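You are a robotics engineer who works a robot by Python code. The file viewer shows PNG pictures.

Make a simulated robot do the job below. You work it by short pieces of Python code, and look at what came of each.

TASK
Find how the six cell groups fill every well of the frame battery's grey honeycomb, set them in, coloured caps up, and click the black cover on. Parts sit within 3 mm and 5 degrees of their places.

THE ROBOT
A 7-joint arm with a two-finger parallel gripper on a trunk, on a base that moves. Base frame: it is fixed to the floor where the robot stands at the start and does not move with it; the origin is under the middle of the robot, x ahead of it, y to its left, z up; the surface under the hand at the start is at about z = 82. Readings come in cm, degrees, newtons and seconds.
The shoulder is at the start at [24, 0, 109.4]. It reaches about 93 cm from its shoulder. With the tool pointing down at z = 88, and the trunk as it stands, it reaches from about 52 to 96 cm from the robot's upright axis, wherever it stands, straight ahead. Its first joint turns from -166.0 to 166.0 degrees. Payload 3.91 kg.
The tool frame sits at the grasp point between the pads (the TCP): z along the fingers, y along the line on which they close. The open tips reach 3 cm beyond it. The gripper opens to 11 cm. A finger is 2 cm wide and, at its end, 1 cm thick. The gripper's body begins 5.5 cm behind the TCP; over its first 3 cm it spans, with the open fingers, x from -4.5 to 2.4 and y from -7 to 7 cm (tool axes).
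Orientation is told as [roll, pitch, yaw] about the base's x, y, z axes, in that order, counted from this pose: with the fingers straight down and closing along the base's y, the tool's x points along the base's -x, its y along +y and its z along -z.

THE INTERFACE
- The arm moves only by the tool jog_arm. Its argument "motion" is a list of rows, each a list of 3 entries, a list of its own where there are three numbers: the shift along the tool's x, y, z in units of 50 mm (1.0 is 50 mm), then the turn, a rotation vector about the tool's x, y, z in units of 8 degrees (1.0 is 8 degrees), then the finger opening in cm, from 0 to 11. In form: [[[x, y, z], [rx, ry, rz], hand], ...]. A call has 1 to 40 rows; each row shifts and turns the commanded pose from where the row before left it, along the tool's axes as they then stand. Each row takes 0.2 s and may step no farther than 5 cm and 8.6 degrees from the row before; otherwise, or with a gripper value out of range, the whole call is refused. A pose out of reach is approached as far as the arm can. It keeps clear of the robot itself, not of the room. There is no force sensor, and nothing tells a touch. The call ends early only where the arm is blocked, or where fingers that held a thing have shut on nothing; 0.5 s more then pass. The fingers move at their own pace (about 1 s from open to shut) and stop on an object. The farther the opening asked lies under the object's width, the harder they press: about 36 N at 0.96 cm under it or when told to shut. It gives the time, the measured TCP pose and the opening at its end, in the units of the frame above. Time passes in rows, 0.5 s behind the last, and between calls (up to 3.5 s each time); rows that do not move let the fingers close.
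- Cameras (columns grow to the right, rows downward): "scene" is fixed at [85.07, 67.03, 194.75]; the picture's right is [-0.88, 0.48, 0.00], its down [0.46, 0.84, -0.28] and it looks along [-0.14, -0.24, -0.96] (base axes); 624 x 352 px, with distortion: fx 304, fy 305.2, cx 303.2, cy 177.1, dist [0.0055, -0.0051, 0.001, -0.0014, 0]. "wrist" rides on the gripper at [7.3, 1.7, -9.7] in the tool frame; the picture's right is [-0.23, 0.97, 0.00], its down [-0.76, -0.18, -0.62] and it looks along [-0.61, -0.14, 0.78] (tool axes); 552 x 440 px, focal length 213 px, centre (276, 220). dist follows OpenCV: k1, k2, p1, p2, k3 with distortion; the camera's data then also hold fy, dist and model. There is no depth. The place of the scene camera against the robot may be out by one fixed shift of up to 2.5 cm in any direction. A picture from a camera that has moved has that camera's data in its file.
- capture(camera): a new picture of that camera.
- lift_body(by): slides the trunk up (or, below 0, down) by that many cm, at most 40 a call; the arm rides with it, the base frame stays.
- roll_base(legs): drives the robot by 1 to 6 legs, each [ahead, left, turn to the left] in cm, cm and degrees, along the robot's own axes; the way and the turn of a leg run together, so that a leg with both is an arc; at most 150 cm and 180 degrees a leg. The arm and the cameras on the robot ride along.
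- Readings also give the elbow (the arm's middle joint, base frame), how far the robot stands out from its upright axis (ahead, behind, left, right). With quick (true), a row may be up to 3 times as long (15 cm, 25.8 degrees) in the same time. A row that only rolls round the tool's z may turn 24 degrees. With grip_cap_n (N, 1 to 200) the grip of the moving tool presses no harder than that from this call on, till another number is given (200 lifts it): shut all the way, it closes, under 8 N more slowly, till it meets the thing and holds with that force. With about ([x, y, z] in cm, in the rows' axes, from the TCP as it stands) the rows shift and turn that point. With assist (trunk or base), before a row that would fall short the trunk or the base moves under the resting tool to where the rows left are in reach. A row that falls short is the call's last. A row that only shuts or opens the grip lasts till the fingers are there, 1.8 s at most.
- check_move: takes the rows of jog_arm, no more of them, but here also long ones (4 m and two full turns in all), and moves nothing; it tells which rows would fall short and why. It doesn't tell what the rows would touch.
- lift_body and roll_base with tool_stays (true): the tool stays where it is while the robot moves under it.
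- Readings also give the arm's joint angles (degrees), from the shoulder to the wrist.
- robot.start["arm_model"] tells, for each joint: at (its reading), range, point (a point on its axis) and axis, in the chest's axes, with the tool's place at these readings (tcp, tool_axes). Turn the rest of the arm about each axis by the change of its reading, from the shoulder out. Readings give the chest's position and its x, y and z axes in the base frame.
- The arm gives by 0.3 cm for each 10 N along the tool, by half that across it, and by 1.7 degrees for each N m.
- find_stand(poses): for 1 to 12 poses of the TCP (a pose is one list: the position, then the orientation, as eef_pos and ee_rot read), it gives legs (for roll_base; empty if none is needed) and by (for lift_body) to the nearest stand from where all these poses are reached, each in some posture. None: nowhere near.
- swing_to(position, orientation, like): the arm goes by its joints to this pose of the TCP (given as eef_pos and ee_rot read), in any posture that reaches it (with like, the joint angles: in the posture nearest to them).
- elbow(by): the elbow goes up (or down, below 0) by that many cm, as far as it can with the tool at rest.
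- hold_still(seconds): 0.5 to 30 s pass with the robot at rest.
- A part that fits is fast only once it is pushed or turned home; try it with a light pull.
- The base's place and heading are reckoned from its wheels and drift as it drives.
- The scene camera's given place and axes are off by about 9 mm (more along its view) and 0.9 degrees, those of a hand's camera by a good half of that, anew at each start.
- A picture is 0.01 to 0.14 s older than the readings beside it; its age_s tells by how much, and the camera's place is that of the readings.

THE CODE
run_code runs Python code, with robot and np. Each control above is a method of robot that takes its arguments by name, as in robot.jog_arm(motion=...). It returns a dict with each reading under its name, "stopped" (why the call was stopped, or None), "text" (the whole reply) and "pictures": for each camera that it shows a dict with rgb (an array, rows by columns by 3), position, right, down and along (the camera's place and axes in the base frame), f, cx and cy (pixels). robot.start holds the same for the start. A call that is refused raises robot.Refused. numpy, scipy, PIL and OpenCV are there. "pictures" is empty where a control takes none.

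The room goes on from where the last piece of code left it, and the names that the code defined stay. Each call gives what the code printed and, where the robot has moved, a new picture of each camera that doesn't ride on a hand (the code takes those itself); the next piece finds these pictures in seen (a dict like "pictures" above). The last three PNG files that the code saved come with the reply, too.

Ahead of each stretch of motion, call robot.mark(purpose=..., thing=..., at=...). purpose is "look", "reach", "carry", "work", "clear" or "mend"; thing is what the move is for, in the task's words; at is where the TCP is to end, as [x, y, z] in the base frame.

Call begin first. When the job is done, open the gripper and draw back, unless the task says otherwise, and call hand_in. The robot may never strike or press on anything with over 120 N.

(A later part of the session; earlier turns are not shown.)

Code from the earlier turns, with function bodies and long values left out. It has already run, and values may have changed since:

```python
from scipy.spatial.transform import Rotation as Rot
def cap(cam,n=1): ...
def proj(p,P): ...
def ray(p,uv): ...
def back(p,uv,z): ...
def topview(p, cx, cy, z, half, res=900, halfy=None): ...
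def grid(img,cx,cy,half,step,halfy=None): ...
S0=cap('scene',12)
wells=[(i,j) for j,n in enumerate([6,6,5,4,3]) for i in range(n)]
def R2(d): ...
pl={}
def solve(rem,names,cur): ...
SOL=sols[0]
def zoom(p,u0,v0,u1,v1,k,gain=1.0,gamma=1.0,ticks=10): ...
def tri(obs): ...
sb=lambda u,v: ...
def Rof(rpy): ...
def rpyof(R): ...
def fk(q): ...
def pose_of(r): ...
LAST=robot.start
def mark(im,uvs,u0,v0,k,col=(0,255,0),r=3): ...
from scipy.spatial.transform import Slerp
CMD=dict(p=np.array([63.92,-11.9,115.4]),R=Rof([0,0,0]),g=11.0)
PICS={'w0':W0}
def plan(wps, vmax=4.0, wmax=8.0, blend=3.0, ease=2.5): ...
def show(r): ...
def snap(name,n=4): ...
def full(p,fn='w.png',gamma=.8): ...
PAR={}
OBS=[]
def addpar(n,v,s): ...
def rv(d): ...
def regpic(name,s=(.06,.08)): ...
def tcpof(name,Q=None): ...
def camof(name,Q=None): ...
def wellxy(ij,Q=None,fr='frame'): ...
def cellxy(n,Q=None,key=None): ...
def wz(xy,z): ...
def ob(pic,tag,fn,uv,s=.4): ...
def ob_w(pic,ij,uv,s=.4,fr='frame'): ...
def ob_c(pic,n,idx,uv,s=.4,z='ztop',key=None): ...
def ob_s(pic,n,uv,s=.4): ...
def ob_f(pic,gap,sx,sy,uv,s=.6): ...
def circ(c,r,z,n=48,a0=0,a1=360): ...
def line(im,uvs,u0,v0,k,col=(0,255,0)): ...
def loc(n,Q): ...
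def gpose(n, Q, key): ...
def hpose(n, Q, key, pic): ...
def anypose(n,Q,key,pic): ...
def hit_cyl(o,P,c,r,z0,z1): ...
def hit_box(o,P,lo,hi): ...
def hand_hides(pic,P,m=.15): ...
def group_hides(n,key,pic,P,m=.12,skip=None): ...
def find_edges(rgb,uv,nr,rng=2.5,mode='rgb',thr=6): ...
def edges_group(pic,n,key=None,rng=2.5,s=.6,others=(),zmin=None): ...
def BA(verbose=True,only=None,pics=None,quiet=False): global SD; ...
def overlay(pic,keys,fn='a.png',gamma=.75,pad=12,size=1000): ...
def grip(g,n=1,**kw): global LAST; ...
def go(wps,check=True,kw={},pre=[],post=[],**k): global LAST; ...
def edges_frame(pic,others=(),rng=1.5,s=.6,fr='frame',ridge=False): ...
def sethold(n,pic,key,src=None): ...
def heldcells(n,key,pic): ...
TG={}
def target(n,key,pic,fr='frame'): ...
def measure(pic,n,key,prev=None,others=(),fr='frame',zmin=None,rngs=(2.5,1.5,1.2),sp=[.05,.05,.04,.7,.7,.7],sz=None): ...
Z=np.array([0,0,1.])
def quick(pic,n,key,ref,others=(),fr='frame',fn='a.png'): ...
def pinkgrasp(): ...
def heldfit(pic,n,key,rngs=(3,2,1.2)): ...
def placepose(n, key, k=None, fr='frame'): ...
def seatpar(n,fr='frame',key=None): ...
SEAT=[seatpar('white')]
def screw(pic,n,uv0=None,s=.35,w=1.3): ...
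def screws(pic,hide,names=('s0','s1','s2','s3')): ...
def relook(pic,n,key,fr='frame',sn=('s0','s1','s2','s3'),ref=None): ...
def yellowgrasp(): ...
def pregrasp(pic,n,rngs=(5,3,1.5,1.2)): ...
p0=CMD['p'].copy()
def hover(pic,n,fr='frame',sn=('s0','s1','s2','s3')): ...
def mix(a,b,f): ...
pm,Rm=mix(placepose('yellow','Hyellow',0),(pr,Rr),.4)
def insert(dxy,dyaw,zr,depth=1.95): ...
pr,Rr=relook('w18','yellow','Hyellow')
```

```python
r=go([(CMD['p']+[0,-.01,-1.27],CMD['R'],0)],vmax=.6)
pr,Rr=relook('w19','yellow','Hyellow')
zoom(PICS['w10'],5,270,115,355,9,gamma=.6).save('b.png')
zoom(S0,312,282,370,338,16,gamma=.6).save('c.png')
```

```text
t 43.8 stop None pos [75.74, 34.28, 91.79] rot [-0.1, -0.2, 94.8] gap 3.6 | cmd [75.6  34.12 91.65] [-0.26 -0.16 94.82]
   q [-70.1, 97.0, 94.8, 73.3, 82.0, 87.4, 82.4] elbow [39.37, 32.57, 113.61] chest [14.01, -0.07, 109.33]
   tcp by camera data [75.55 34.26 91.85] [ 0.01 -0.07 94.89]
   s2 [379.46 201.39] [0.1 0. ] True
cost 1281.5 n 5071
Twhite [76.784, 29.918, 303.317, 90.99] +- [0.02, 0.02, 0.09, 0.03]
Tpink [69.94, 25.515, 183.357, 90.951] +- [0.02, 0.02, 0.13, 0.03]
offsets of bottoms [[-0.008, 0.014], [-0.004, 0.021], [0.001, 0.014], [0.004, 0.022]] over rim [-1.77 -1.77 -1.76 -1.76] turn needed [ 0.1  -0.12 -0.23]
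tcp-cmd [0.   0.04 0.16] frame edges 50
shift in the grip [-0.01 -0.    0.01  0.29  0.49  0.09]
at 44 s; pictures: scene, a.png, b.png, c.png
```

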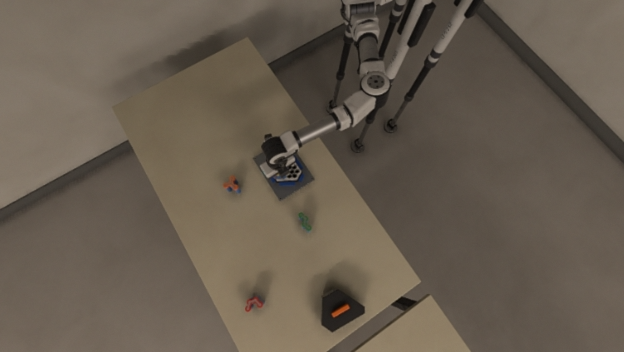

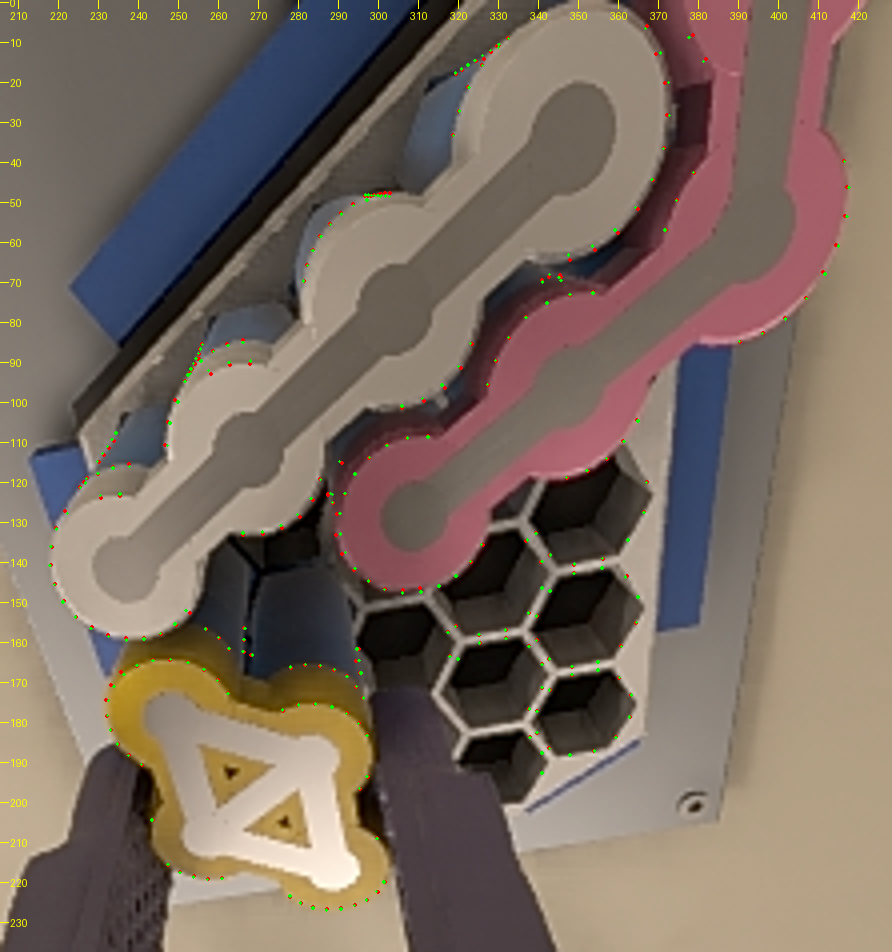

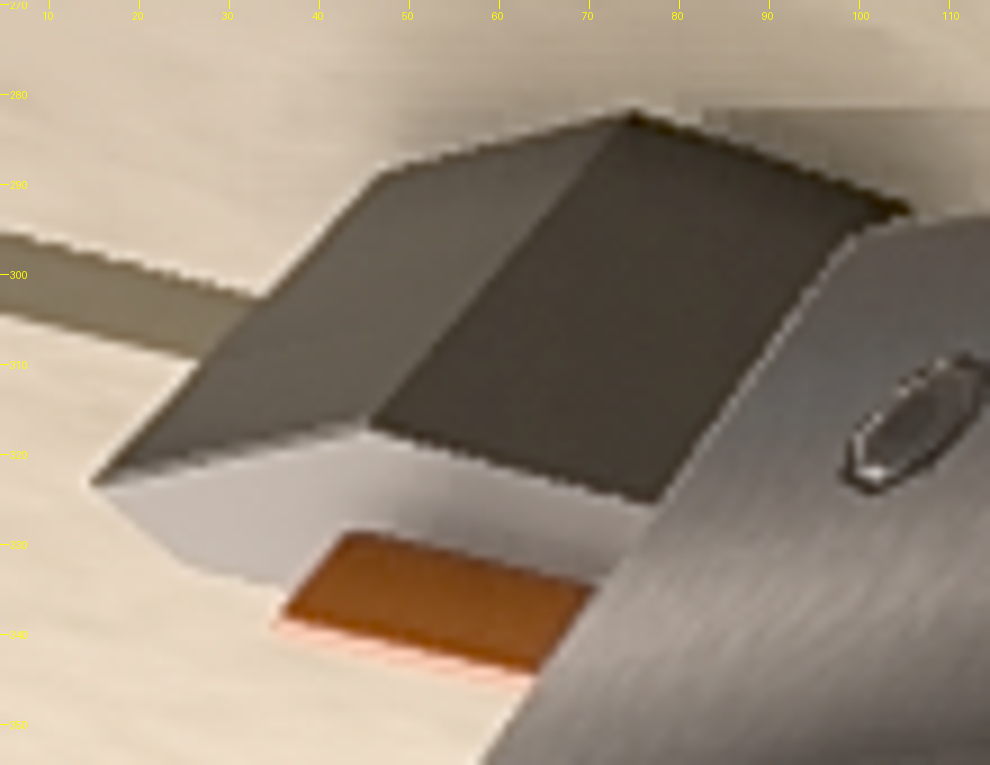

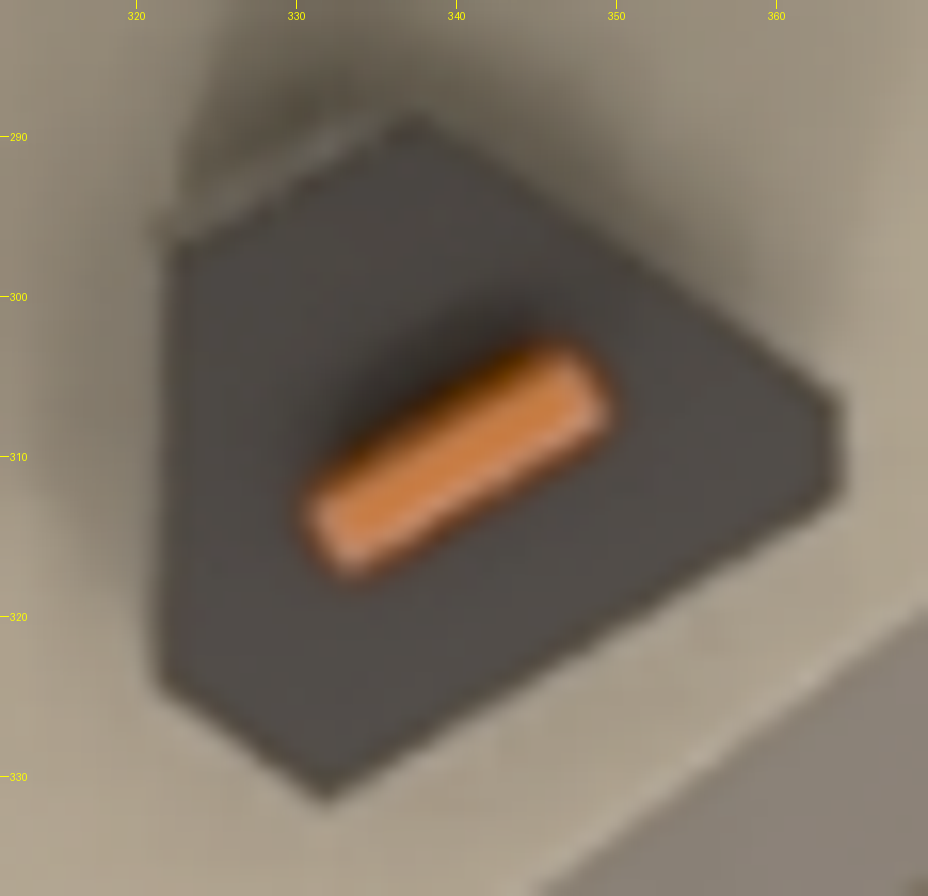

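```python
c10,cS=camof('w10'),camof('S0')
for a,b in[((45.5,317),(322,297.3)),((14.8,323.2),(321.3,324.2)),((35.5,338),(330.5,313))]: print(tri([(c10,a),(cS,b)]))
print(back(c10,(74.6,281.5),PAR['ztab'][0]),back(c10,(46.7,289),PAR['ztab'][0]))
hz=tri([(c10,(35.5,338)),(cS,(330.5,313))])[0][2]; assert hz<94
SEAT.append(seatpar('yellow'))
p0=CMD['p'].copy(); R_=CMD['R'].copy()
robot.mark(purpose='clear',thing='yellow cell group',at=[84,24,101])
grip(4.6)
go([(p0+5*Z,R_,4.8),([77,32.5,100],[0,0,105],6),([84,24,101],[0,0,180],8)])
W20=snap('w20'); full(W20)
```

```text
(array([83.61, 78.82, 89.74]), [array([-0.2, -0.1]), array([ 0.1, -0. ])])
(array([87.83, 85.65, 89.68]), [array([-0.3, -0.1]), array([ 0.1, -0.1])])
(array([83.44, 83.97, 91.71]), [array([-1.3, -0.4]), array([ 0.6, -0.3])])
[83.73 78.96 82.07] [87.88 86.06 82.07]
t 44.6 stop None pos [75.62, 34.16, 91.62] rot [-0.1, -0.1, 94.8] gap 4.57 | cmd [75.6  34.12 91.65] [-0.26 -0.16 94.82]
   q [-70.1, 96.8, 94.9, 73.3, 82.0, 87.2, 82.4] elbow [39.48, 32.22, 113.21] chest [14.01, -0.07, 109.33]
t 47.9 stop None pos [83.93, 24.13, 100.88] rot [0.2, 0.0, 180.0] gap 7.81 | cmd [ 84.  24. 101.] [  0.   0. 180.]
   q [-52.6, 106.0, 96.5, 60.5, 72.8, 92.4, -7.3] elbow [47.81, 25.46, 119.1] chest [14.01, -0.07, 109.33]
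   tcp by camera data [ 83.94  24.15 100.79] [  0.24   0.06 179.93]
at 48 s; pictures: scene, w.png
```

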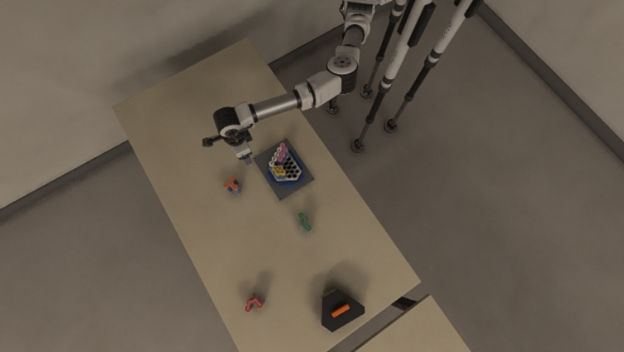

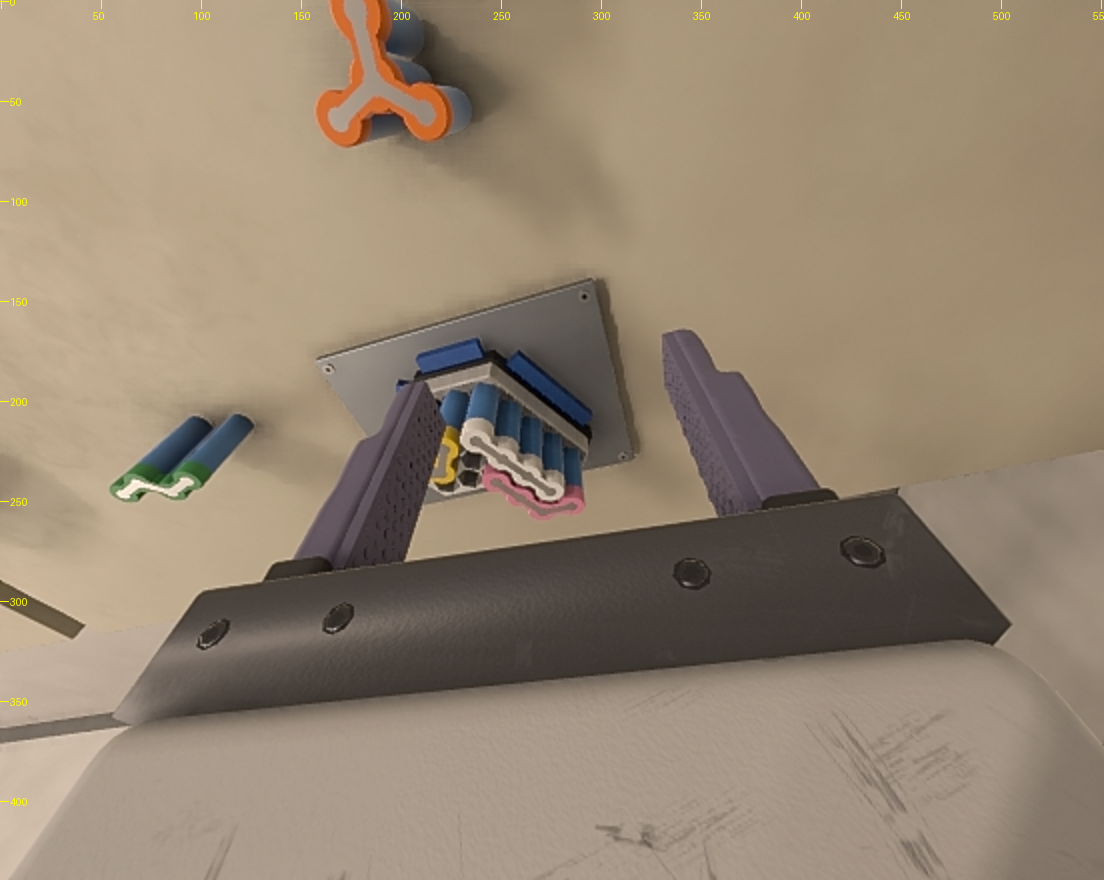

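```python
regpic('w20')
for rng in(2.5,1.5,1):
    for n in('orange','green'): edges_group('w20',n,rng=rng)
    for m,k in SEAT: edges_group('w20',m,k,rng,others=[o for o in SEAT if o[0]!=m],zmin=PAR['zh'][0]+.3)
    BA(quiet=True,only=['Pw20'],pics=['w20'])
screws('w20',SEAT); BA(verbose=['mount','orange','green','red','Tyellow','Twhite','Tpink','ztop','ztab','zh','zs','pitch'])
robot.mark(purpose='reach',thing='red cell group',at=[104.5,69.5,90])
before=LAST
r=robot.roll_base(legs=[[15,48,0]]); LAST=r; print(r['text'])
print(before['robot x, y, heading'])
```

```text
s0 [311.31 228.97] [-0.1  0.8] True
   s1 [291.8  147.97] [-0.2  0.3] True
   s3 [163.62 184.5 ] [-0.05 -0.35] True
cost 1411.2 n 5581
mount [0.149, 0.085, 0.052, -0.291, -0.33, -0.772] +- [0.02, 0.02, 0.03, 0.04, 0.04, 0.06]
pitch [2.035] +- [0.0]
ztop [88.928] +- [0.03]
ztab [82.108] +- [0.04]
zh [85.806] +- [0.03]
zs [83.057] +- [0.04]
orange [93.218, 28.777, 20.737] +- [0.03, 0.03, 0.14]
green [76.317, 56.928, 20.265] +- [0.04, 0.05, 0.21]
red [106.52, 69.927, 20.12] +- [0.16, 0.16, 2.43]
Twhite [76.792, 29.918, 303.278, 90.978] +- [0.02, 0.02, 0.08, 0.03]
Tpink [69.948, 25.526, 183.307, 90.929] +- [0.02, 0.02, 0.12, 0.03]
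Tyellow [74.666, 34.997, 3.469, 90.899] +- [0.09, 0.06, 0.91, 0.11]
time_s: 52.2
eef_pos: [98.69, 73.28, 100.72]
ee_rot: [0.2, 0.0, -179.4]
finger_gap: 7.81
joint angles: [-52.6, 106.0, 96.4, 60.5, 72.8, 92.3, -7.3]
elbow: [62.43, 74.08, 118.62]
trunk travel left (down, up): [-60.8, 7.4]
robot x, y, heading: [14.65, 48.22, 0.3]
stands out: [94.0, 34.0, 34.0, 34.0]
chest position: [28.7, 48.58, 109.31]
chest axes: [[1.0, 0.01, -0.0006], [-0.01, 1.0, -0.0005], [0.0006, 0.0005, 1.0]]
[-0.22, 0.19, -0.1]
at 52 s; pictures: scene
```

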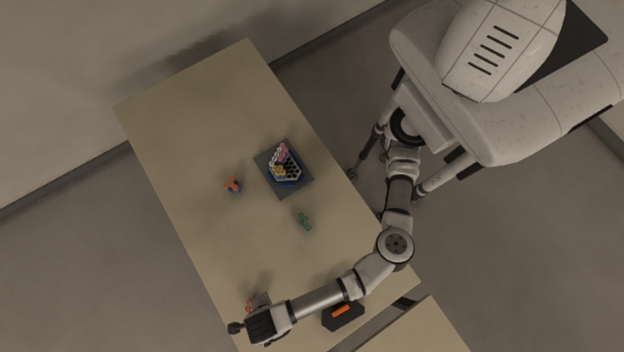

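```python
CMD['p']=np.array([98.52,73.36,100.85]); CMD['R']=Rof([0.05,0.03,180.57])
addpar('stand',[0]*6,[1,1,.1,.05,.05,1]); PIV=np.array([74,32,86.])
def tcpof(name,Q=None):
    Q=Q or PAR; p,R=PICS[name]['tcp']; d=Q['P'+name]; p,R=p+d[:3],rv(d[3:])@R
    if name[0]=='v':
        s=Q['stand']; Rs=rv(s[3:]); p,R=PIV+s[:3]+Rs@(p-PIV),Rs@R
    return p,R
def toTrue(p,R): s=PAR['stand']; Rs=rv(s[3:]); return PIV+s[:3]+Rs@(np.array(p)-PIV),Rs@R
def toCmd(p,R): s=PAR['stand']; Rs=rv(s[3:]); return PIV+Rs.T@(np.array(p)-PIV-s[:3]),Rs.T@R
V0=snap('v0'); regpic('v0'); c=camof('v0')
im=zoom(V0,0,0,552,440,2,gamma=.8,ticks=50)
for n in('red','green'): mark(im,proj(c,wz(cellxy(n),PAR['ztop'])),0,0,2)
im.save('w.png')
```

```text
tcp by camera data [ 98.41  73.34 100.78] [   0.35   -0.04 -179.56]
at 52 s; pictures: w.png
```

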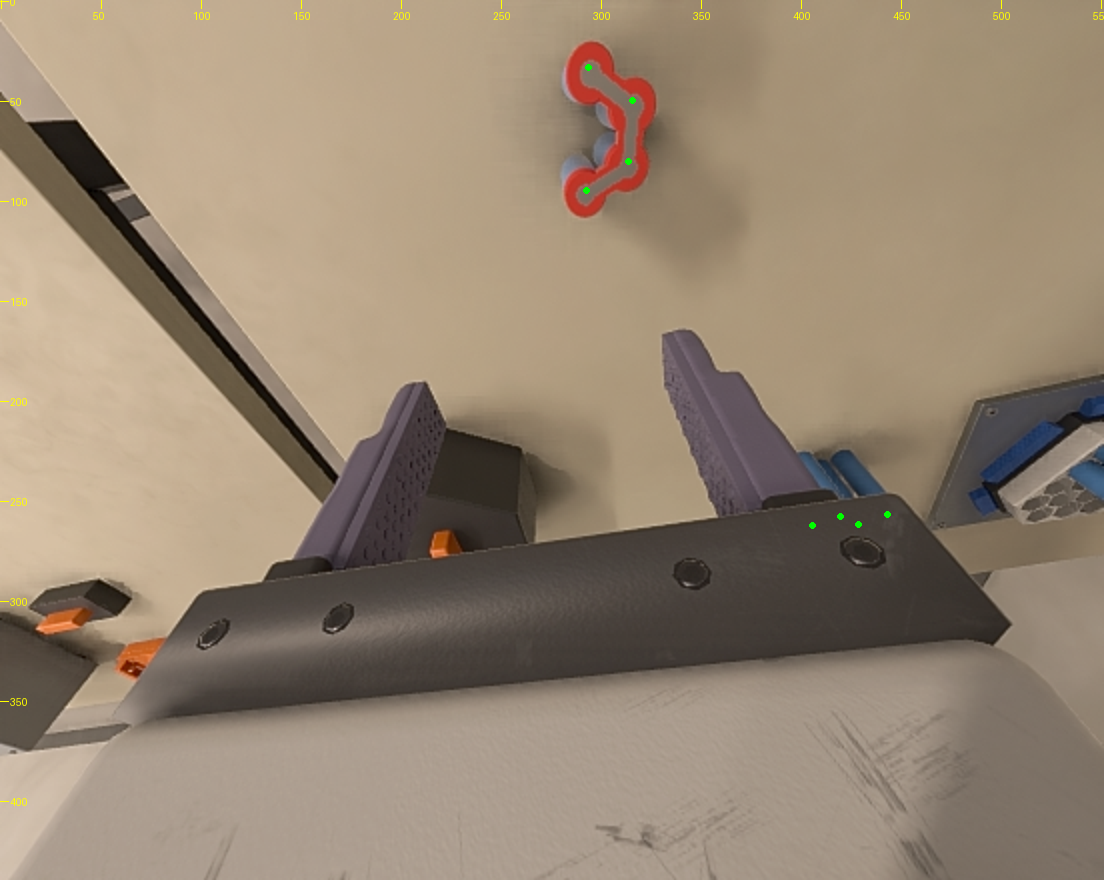

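```python
screw('v0','s3',(495.3,205.6),w=1.5); screw('v0','s2',(470.3,262.3),s=.8,w=1.5)
for rng in(4,2,1.2):
    edges_group('v0','red',rng=rng); BA(quiet=True,only=['red','stand','Pv0'],pics=['v0','S0'])
edges_group('v0','green',rng=2)
BA(verbose=['red','stand'])
def redgrasp():
    c=cellxy('red'); d=c[0]-c[3]; d/=np.linalg.norm(d); m=(c[0]+c[3])/2; n=np.array([d[1],-d[0]]); n*=np.sign((c.mean(0)-m)@n)
    return toCmd(wz(m+.5*n,90.1),Rof([0,0,np.degrees(np.arctan2(d[1],d[0]))-90]))
g,Rg=redgrasp(); print(g,rpyof(Rg))
robot.mark(purpose='reach',thing='red cell group',at=g.tolist())
go([(g+6*Z,Rg,8),(g+4.2*Z,Rg,8)])
pregrasp('v1','red'); g,Rg=redgrasp(); print(g,rpyof(Rg),toCmd(*tcpof('v1'))[0])
```

```text
s3 [496. 206.] [0.57 0.44] True
   s2 [469.85 262.2 ] [ 0.44 -0.5 ] True
cost 1476.3 n 5738
red [106.496, 69.853, 18.163] +- [0.14, 0.12, 0.29]
stand [0.035, 0.067, -0.012, 0.019, -0.001, -0.185] +- [0.14, 0.13, 0.07, 0.05, 0.05, 0.21]
[104.24  69.81  90.1 ] [   0.     -0.02 -101.65]
t 55.1 stop None pos [104.08, 69.81, 94.33] rot [0.4, 0.1, -101.7] gap 7.81 | cmd [104.24  69.81  94.3 ] [   0.     -0.02 -101.65]
   q [-40.2, 101.4, 104.9, 47.1, 71.4, 86.8, -82.7] elbow [67.83, 69.29, 115.35] chest [28.67, 48.58, 109.33]
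   tcp by camera data [104.03  69.74  94.33] [   0.33   -0.05 -101.68]
cost 1530.5 n 5916
mount [0.151, 0.091, 0.051, -0.269, -0.342, -0.773] +- [0.02, 0.02, 0.03, 0.03, 0.04, 0.06]
ztop [88.931] +- [0.03]
red [106.508, 69.867, 18.074] +- [0.13, 0.12, 0.25]
Pv1 [0.008, -0.019, 0.033, -0.02, 0.016, 0.012] +- [0.04, 0.05, 0.05, 0.07, 0.07, 0.08]
tcp-cmd [ 0.06 -0.08  0.09] [   0.35    0.02 -101.85]
[104.23  69.84  90.06] [   0.     -0.02 -101.75] [104.13  69.77  94.35]
at 55 s; pictures: scene, w.png, a.png
```

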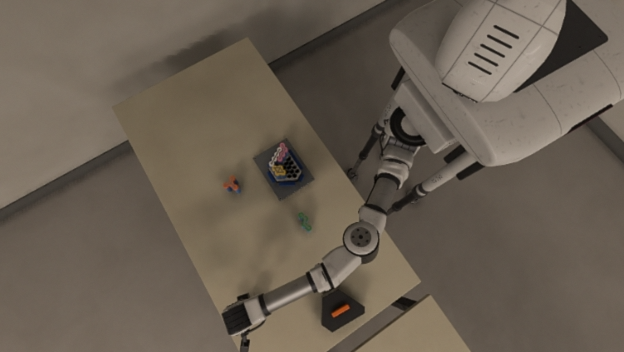

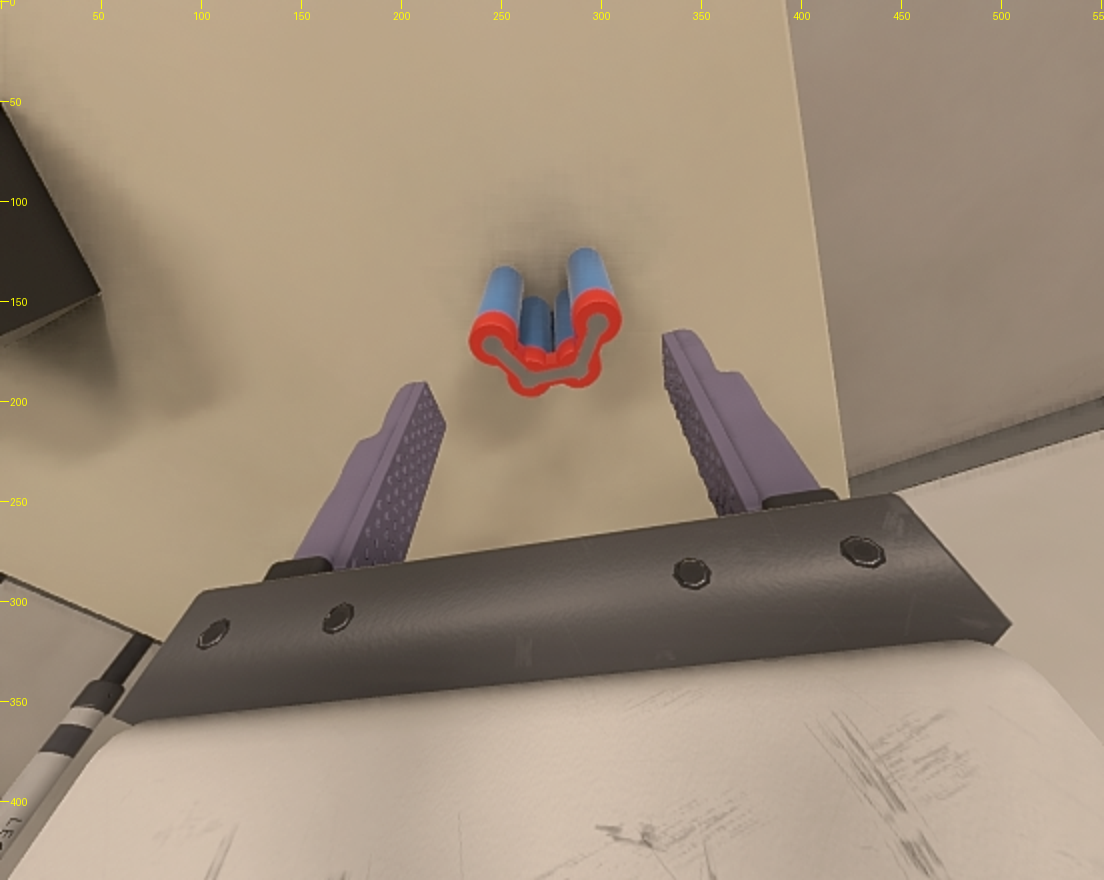

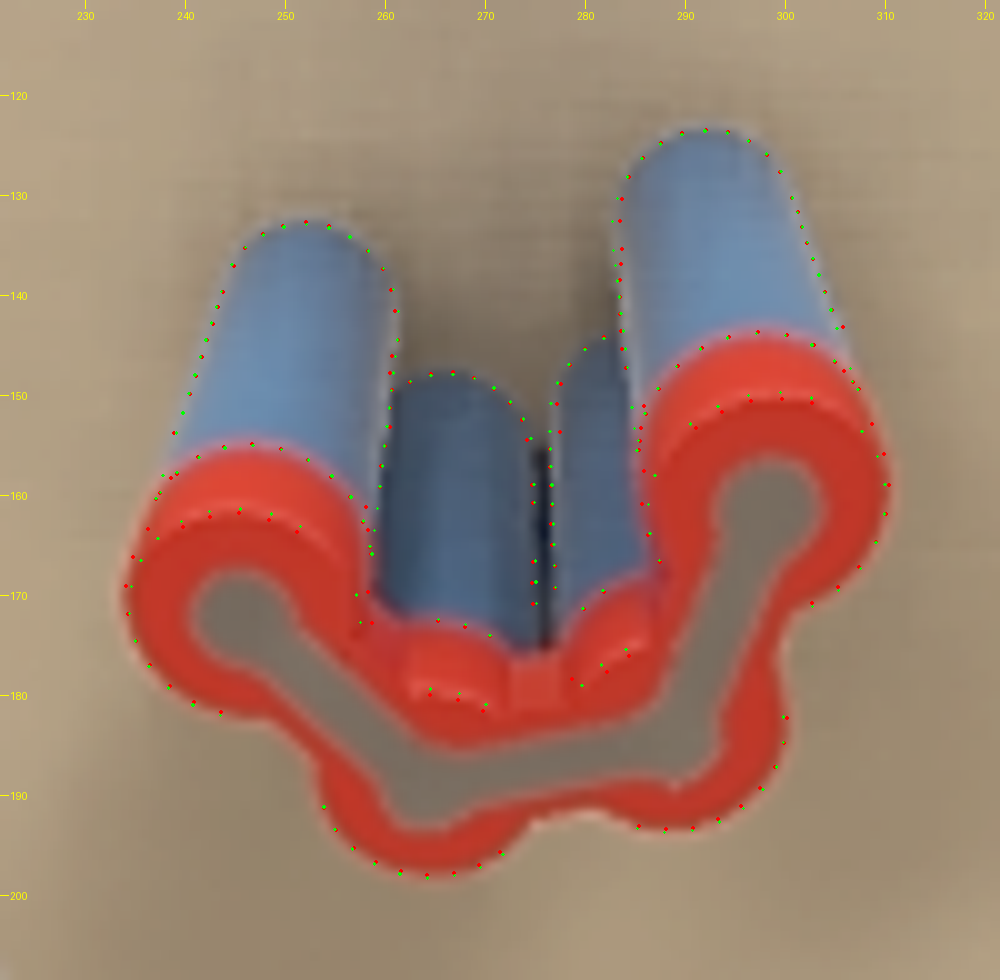

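```python
CMD['p']=CMD['p']-[.08,.04,0]; CMD['R']=rv([.2,0,0])@CMD['R']
go([(g-.1*Z,Rg,7.1)],vmax=2,post=[0])
V2=snap('v2'); regpic('v2'); sethold('red','v2','Gred'); heldfit('v2','red','Gred'); overlay('v2',['Gred'],pad=30)
def target(n,key,pic,fr='frame'):
    top,bot,Rg=heldcells(n,key,pic)
    k,c=min(pl[n][SOL[n]],key=lambda kc:np.abs((wellxy(kc[1],fr=fr)-wellxy(kc[1],fr=fr).mean(0))-(bot[:,:2]-bot[:,:2].mean(0))).sum()); TG[n]=(k,c)
    Rt=rv([0,0,PAR[fr][2]+60*k]); dR=Rt@Rg.T
    print('offsets of bottoms',(bot[:,:2]-wellxy(c,fr=fr)).round(3).tolist(),'over rim',bot[:,2]-PAR['zh'][0],'turn needed',np.degrees(Rot.from_matrix(dR).as_rotvec()))
    cp,cR=toTrue(*PICS[pic]['cmd']); b=bot.mean(0); t=wz(wellxy(c,fr=fr).mean(0),PAR['zh'])
    print('   actual-cmd',tcpof(pic)[0]-cp,np.degrees(Rot.from_matrix(tcpof(pic)[1]@cR.T).as_rotvec()))
    return toCmd(t+dR@(cp-b),dR@cR)
def clearance(n,key,k,gap,t=1.0):
    p,R=placepose(n,key,k); out=[]
    for m,kk in SEAT:
        X=(wz(cellxy(m,key=kk),p[2])-p)@R
        dx=np.maximum(np.abs(X[:,0])-1,0); dy=np.maximum(np.abs(np.abs(X[:,1])-gap/2-t/2)-t/2,0)
        out.append((m,round(float((np.hypot(dx,dy)-.925).min()),2)))
    return out
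print(clearance('red','Gred',None,5.9),clearance('red','Gred',None,6.8))
```

```text
t 57.4 stop None pos [104.19, 69.87, 89.99] rot [0.3, -0.3, -101.7] gap 5.9 | cmd [104.23  69.84  89.96] [   0.     -0.02 -101.75]
   q [-40.1, 98.0, 106.2, 47.1, 72.7, 83.7, -82.6] elbow [68.27, 69.04, 113.18] chest [28.67, 48.58, 109.33]
   tcp by camera data [104.17  69.92  89.95] [   0.21   -0.32 -101.67]
Gred [  0.41   0.04  -1.08   0.     0.   119.93]
Gred [0.493, -0.013, -1.086, 0.098, 0.542, 120.185] [0.02 0.01 0.02 0.13 0.13 0.18]
[('white', 5.57), ('pink', 3.71), ('yellow', 0.15)] [('white', 5.57), ('pink', 3.73), ('yellow', 0.2)]
at 57 s; pictures: scene, a.png
```

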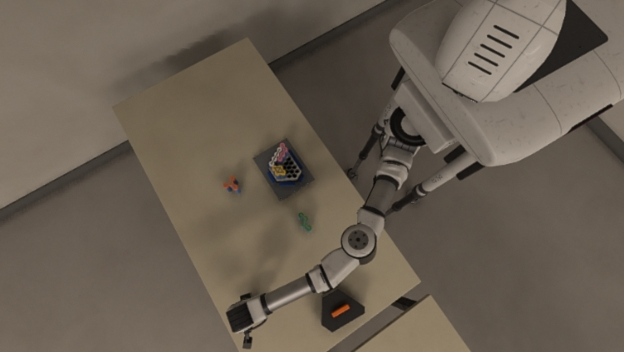

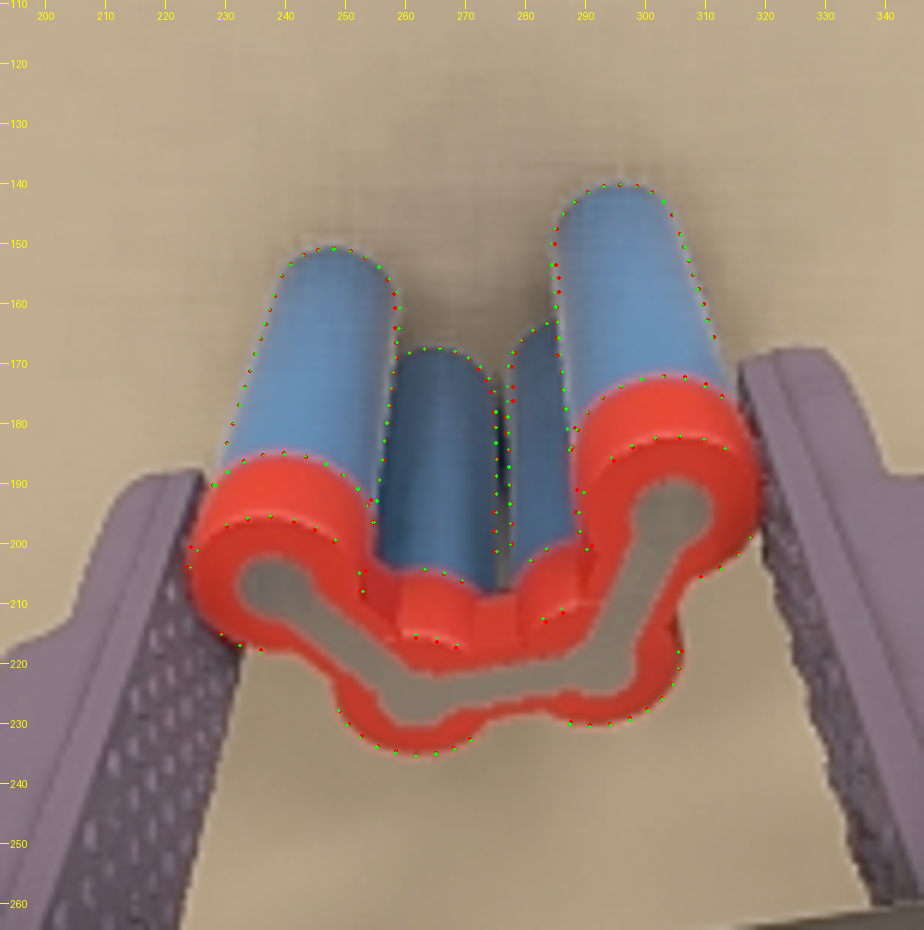

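```python
pr,Rr=toCmd(*placepose('red','Gred')); print(pr,rpyof(Rr))
robot.mark(purpose='carry',thing='red cell group',at=(pr-1.75*Z).tolist())
p0=CMD['p'].copy()
go([(p0+3.5*Z,CMD['R'],0),([98,63.5,100],[0,0,230],0),(pr+7*Z,Rr,0),(pr+5.9*Z,Rr,0)],vmax=3.3,wmax=8)
V3=snap('v3'); full(V3); regpic('v3'); c=camof('v3')
im=zoom(V3,150,0,430,280,4,gamma=.8)
for m,k in SEAT: mark(im,proj(c,wz(cellxy(m,key=k),PAR[k][3])),150,0,4)
mark(im,proj(c,wz(wellxy(wells),PAR['zh'])),150,0,4,(255,0,255),2)
im.save('a.png')
```

```text
[70.87 34.98 93.68] [ -0.09  -0.53 123.48]
t 62.1 stop None pos [70.79, 35.16, 99.85] rot [0.5, 0.0, 123.3] gap 5.87 | cmd [70.87 34.98 99.58] [ -0.09  -0.53 123.48]
   q [-45.4, 106.5, 77.7, 130.4, 69.3, 88.1, -29.3] elbow [65.26, 70.82, 120.15] chest [28.68, 48.59, 109.33]
   tcp by camera data [70.77 35.08 99.9 ] [  0.47   0.09 123.26]
at 62 s; pictures: scene, w.png, a.png
```

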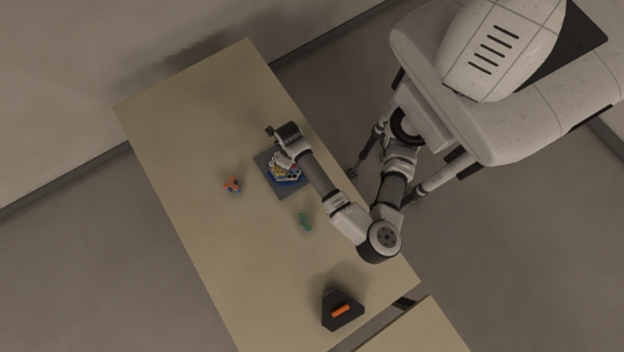

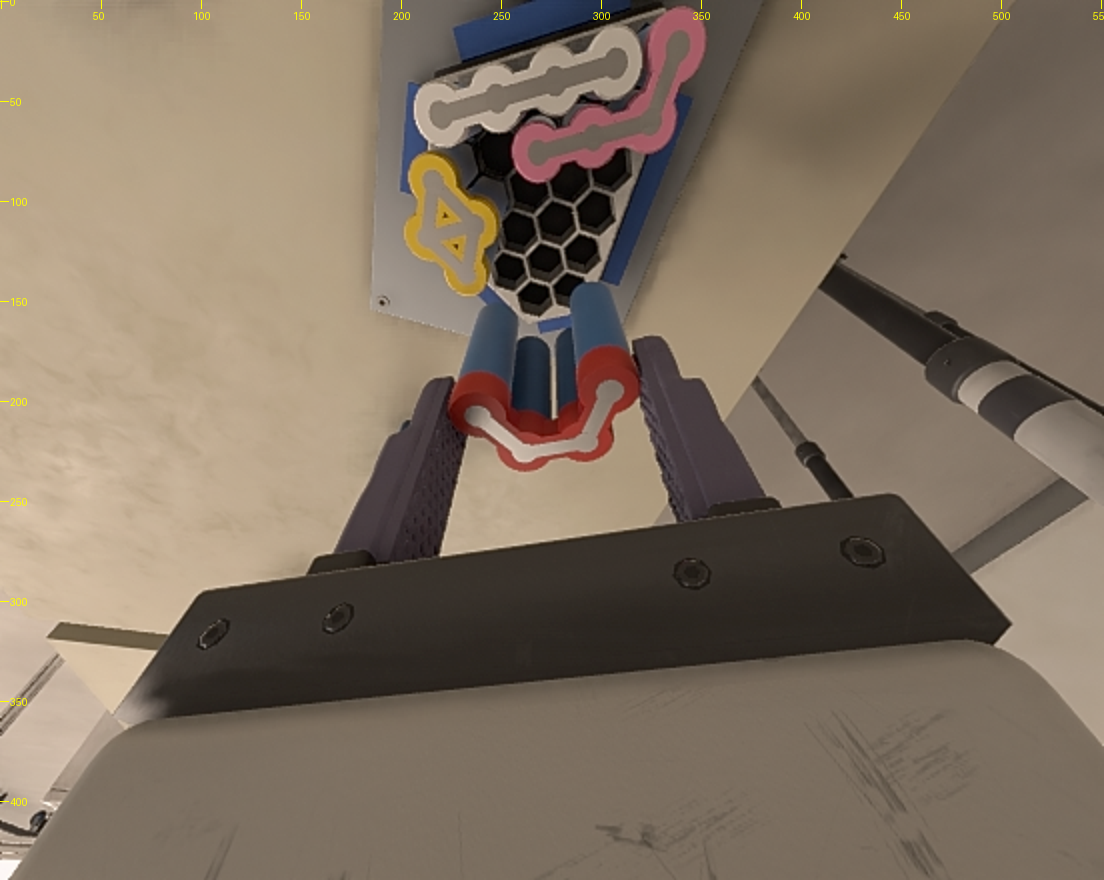

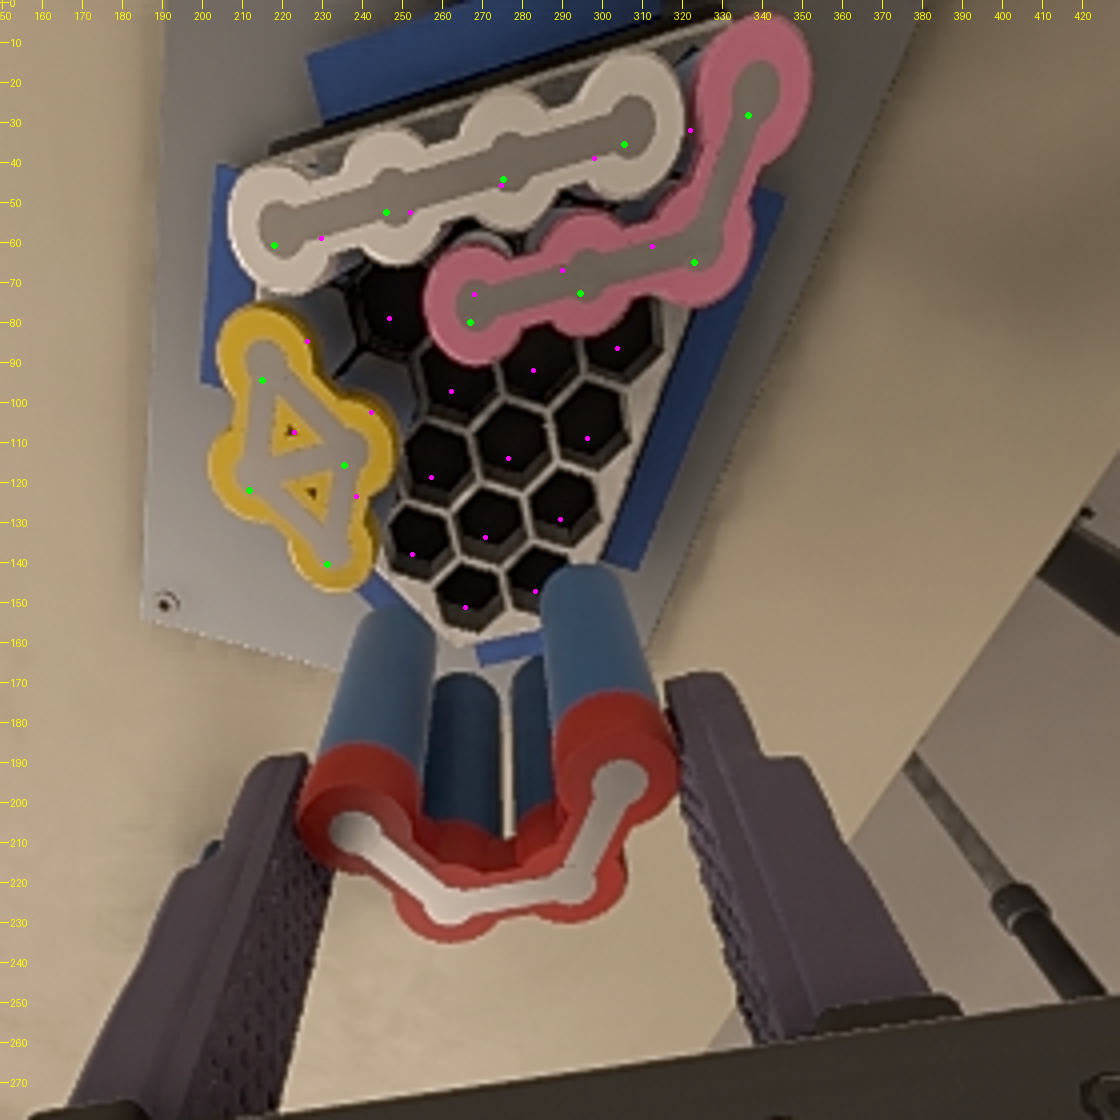

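```python
CMD['p']=np.array([70.81,35.08,99.9]); CMD['R']=rv([-.5,0,-.05])@CMD['R']; V3['cmd']=(CMD['p'].copy(),CMD['R'].copy()); regpic('v3')
ob_s('v3','s3',(190.5,150.6)); n0=len(OBS)
ob_w('v3',[(3,0),(4,2),(5,1)],[(297.3,104.8),(253.8,135),(266.6,148.3)],1)
ob('v3','t',lambda Q:wz(cellxy('white',Q,'Twhite')[[0,3]],Q['Twhite'][3]),[(220,56.3),(307.6,31)],1)
BA(quiet=True,only=['stand','Pv3'],pics=['v3']); del OBS[n0:]
BA(quiet=True,only=['red'],pics=['v0','v1'])
pr,Rr=(lambda pic,n:(addpar('H'+n,PAR['G'+n],[.04,.03,.03,.25,.4,.4]),heldfit(pic,n,'H'+n,(1.5,1)),measure(pic,n,'H'+n,others=SEAT,rngs=(1.8,1.2,1)))[-1])('v3','red')
print(PAR['stand'],pr,rpyof(Rr)); pm,Rm=toCmd(*placepose('red','Hred')); print(pm,rpyof(Rm),clearance('red','Hred',None,5.9))
```

```text
Hred [0.494, -0.01, -1.089, -0.007, 0.536, 120.308] [0.01 0.01 0.02 0.11 0.13 0.17]
cost 1775.9 n 6662
mount [0.161, 0.09, 0.04, -0.269, -0.362, -0.776] +- [0.02, 0.02, 0.02, 0.03, 0.04, 0.05]
zh [85.806] +- [0.03]
frame [69.962, 25.475, 3.482] +- [0.02, 0.02, 0.07]
Pv3 [0.021, 0.024, -0.02, 0.093, -0.021, -0.041] +- [0.05, 0.05, 0.04, 0.07, 0.07, 0.07]
Hred [0.497, -0.012, -1.087, -0.006, 0.538, 120.317] +- [0.02, 0.01, 0.02, 0.11, 0.14, 0.18]
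edges 169 103
offsets of bottoms [[-0.04, 0.243], [-0.026, 0.244], [-0.019, 0.232], [-0.025, 0.219]] over rim [6.18 6.16 6.15 6.16] turn needed [ 0.61 -0.06  0.39]
   actual-cmd [ 0.    0.05 -0.04] [-0.2   0.15 -0.18]
[ 0.09  0.21  0.01  0.04 -0.   -0.47] [70.83 34.76 93.73] [ -0.2   -0.59 123.82]
[70.83 34.81 93.69] [  0.03  -0.5  123.64] [('white', 5.57), ('pink', 3.73), ('yellow', 0.2)]
at 62 s; pictures: a.png
```

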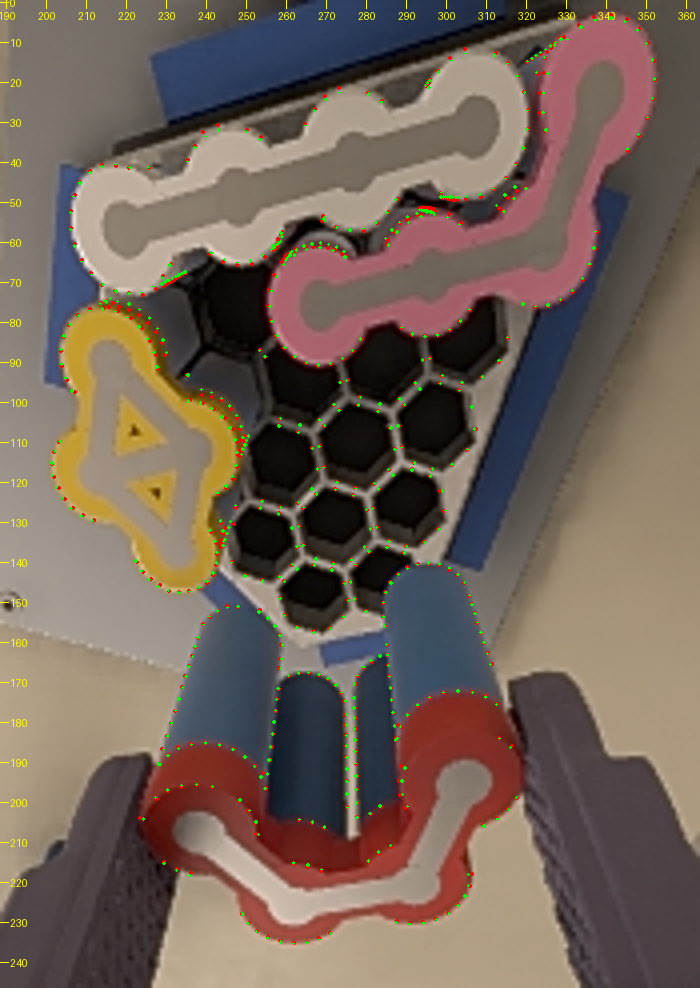

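```python
pm,Rm=mix((pm,Rm),(pr,Rr),.5)
go([(pm+5.4*Z,Rm,0),(pm+.45*Z,Rm,0)],vmax=1.3)
pr,Rr=relook('v4','red','Hred'); print(pr,rpyof(Rr))
```

```text
t 63.9 stop None pos [70.68, 34.8, 94.16] rot [-0.2, -0.4, 123.8] gap 5.87 | cmd [70.83 34.78 94.16] [ -0.08  -0.55 123.73]
   q [-43.5, 103.9, 86.5, 132.6, 77.2, 83.6, -32.1] elbow [66.29, 70.52, 118.2] chest [28.68, 48.58, 109.33]
   tcp by camera data [70.81 34.69 94.22] [ -0.04  -0.33 123.9 ]
   s3 [174.4  171.78] [-0.2  0.2] True
cost 1922.5 n 6959
Twhite [76.798, 29.928, 303.308, 90.968] +- [0.02, 0.02, 0.07, 0.03]
Tpink [69.957, 25.519, 183.361, 90.953] +- [0.02, 0.02, 0.09, 0.03]
Tyellow [74.696, 34.962, 3.714, 90.871] +- [0.02, 0.02, 0.21, 0.04]
offsets of bottoms [[-0.004, 0.015], [-0.01, 0.015], [-0.013, 0.02], [-0.01, 0.025]] over rim [0.44 0.45 0.46 0.46] turn needed [-0.08  0.27 -0.16]
   actual-cmd [-0.05  0.01  0.  ] [-0.05 -0.17  0.09]
tcp-cmd [ 0.07  0.27 -0.  ] frame edges 46
shift in the grip [-0.   -0.    0.01  0.33  0.63  0.07]
[70.88 34.78 93.71] [  0.19  -0.62 123.56]
at 64 s; pictures: scene, a.png
```

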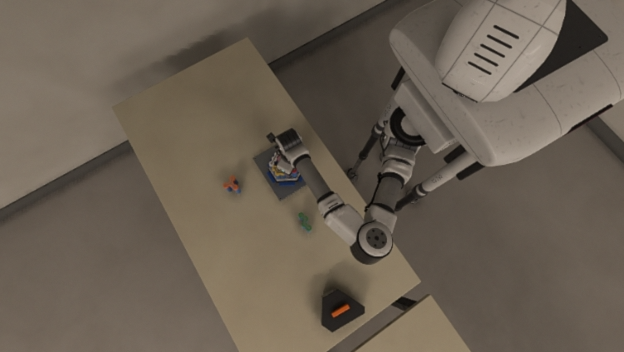

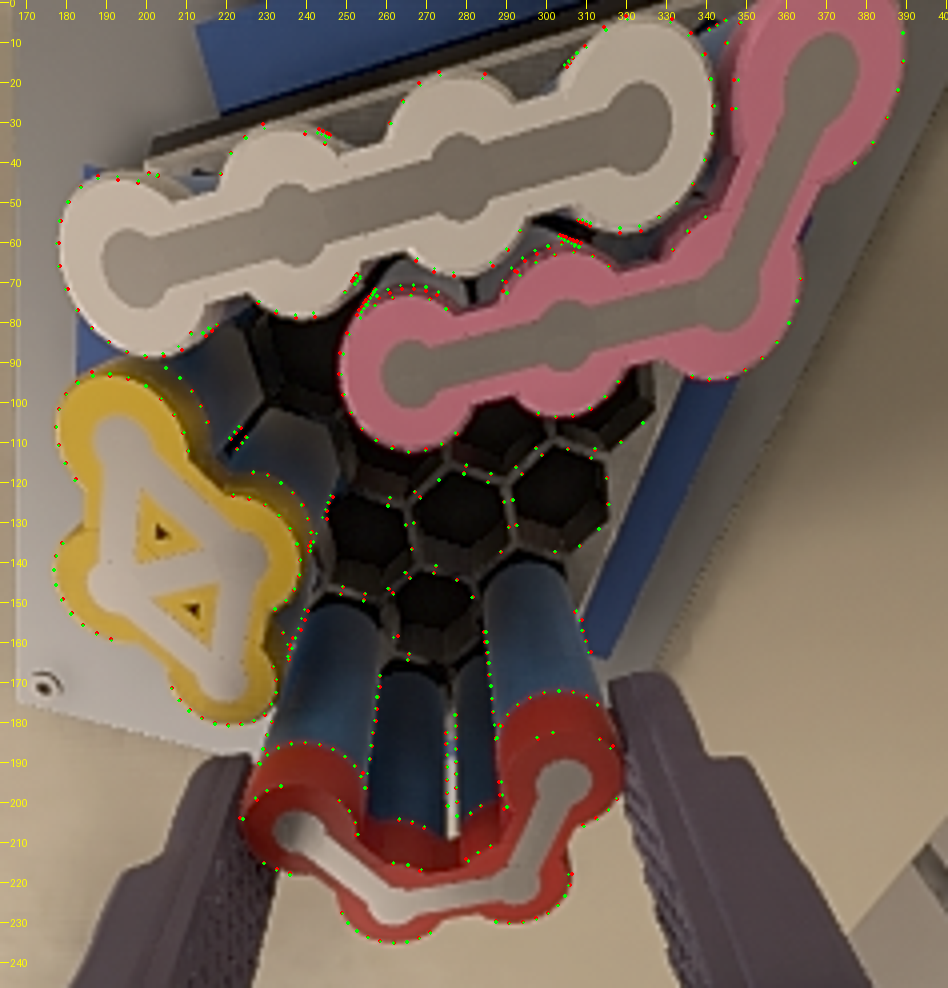

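```python
if insert((.005,-.015),-.05,93.71): go([(CMD['p']-1.28*Z,CMD['R'],0)],vmax=.6)
pr,Rr=relook('v5','red','Hred')
```

```text
t 65.5 stop None pos [70.82, 34.7, 93.0] rot [-0.2, -0.5, 123.9] gap 5.87 | cmd [70.84 34.77 93.01] [ -0.08  -0.55 123.68]
   q [-43.1, 103.3, 88.3, 132.8, 79.0, 82.7, -32.4] elbow [66.46, 70.24, 117.75] chest [28.68, 48.58, 109.33]
t 66.6 stop None pos [70.84, 34.74, 91.96] rot [-0.1, -0.5, 123.9] gap 5.87 | cmd [70.84 34.77 91.73] [ -0.08  -0.55 123.68]
   q [-42.8, 102.6, 90.0, 132.8, 80.5, 82.0, -32.6] elbow [66.73, 70.41, 117.37] chest [28.63, 48.6, 109.35]
   tcp by camera data [70.84 34.74 91.95] [ -0.03  -0.44 123.87]
cost 2049.2 n 7211
Twhite [76.799, 29.929, 303.295, 90.963] +- [0.02, 0.02, 0.07, 0.03]
Tpink [69.958, 25.518, 183.344, 90.956] +- [0.02, 0.02, 0.09, 0.03]
Tyellow [74.696, 34.962, 3.724, 90.878] +- [0.02, 0.02, 0.17, 0.03]
offsets of bottoms [[0.065, 0.006], [0.057, 0.005], [0.053, 0.011], [0.057, 0.018]] over rim [-1.77 -1.77 -1.76 -1.76] turn needed [-0.16  0.19 -0.21]
   actual-cmd [ 0.02 -0.    0.2 ] [ 0.01 -0.08  0.2 ]
tcp-cmd [0.15 0.26 0.21] frame edges 30
shift in the grip [-0.02 -0.01  0.02  0.54 -0.37  0.08]
at 67 s; pictures: scene, a.png
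```

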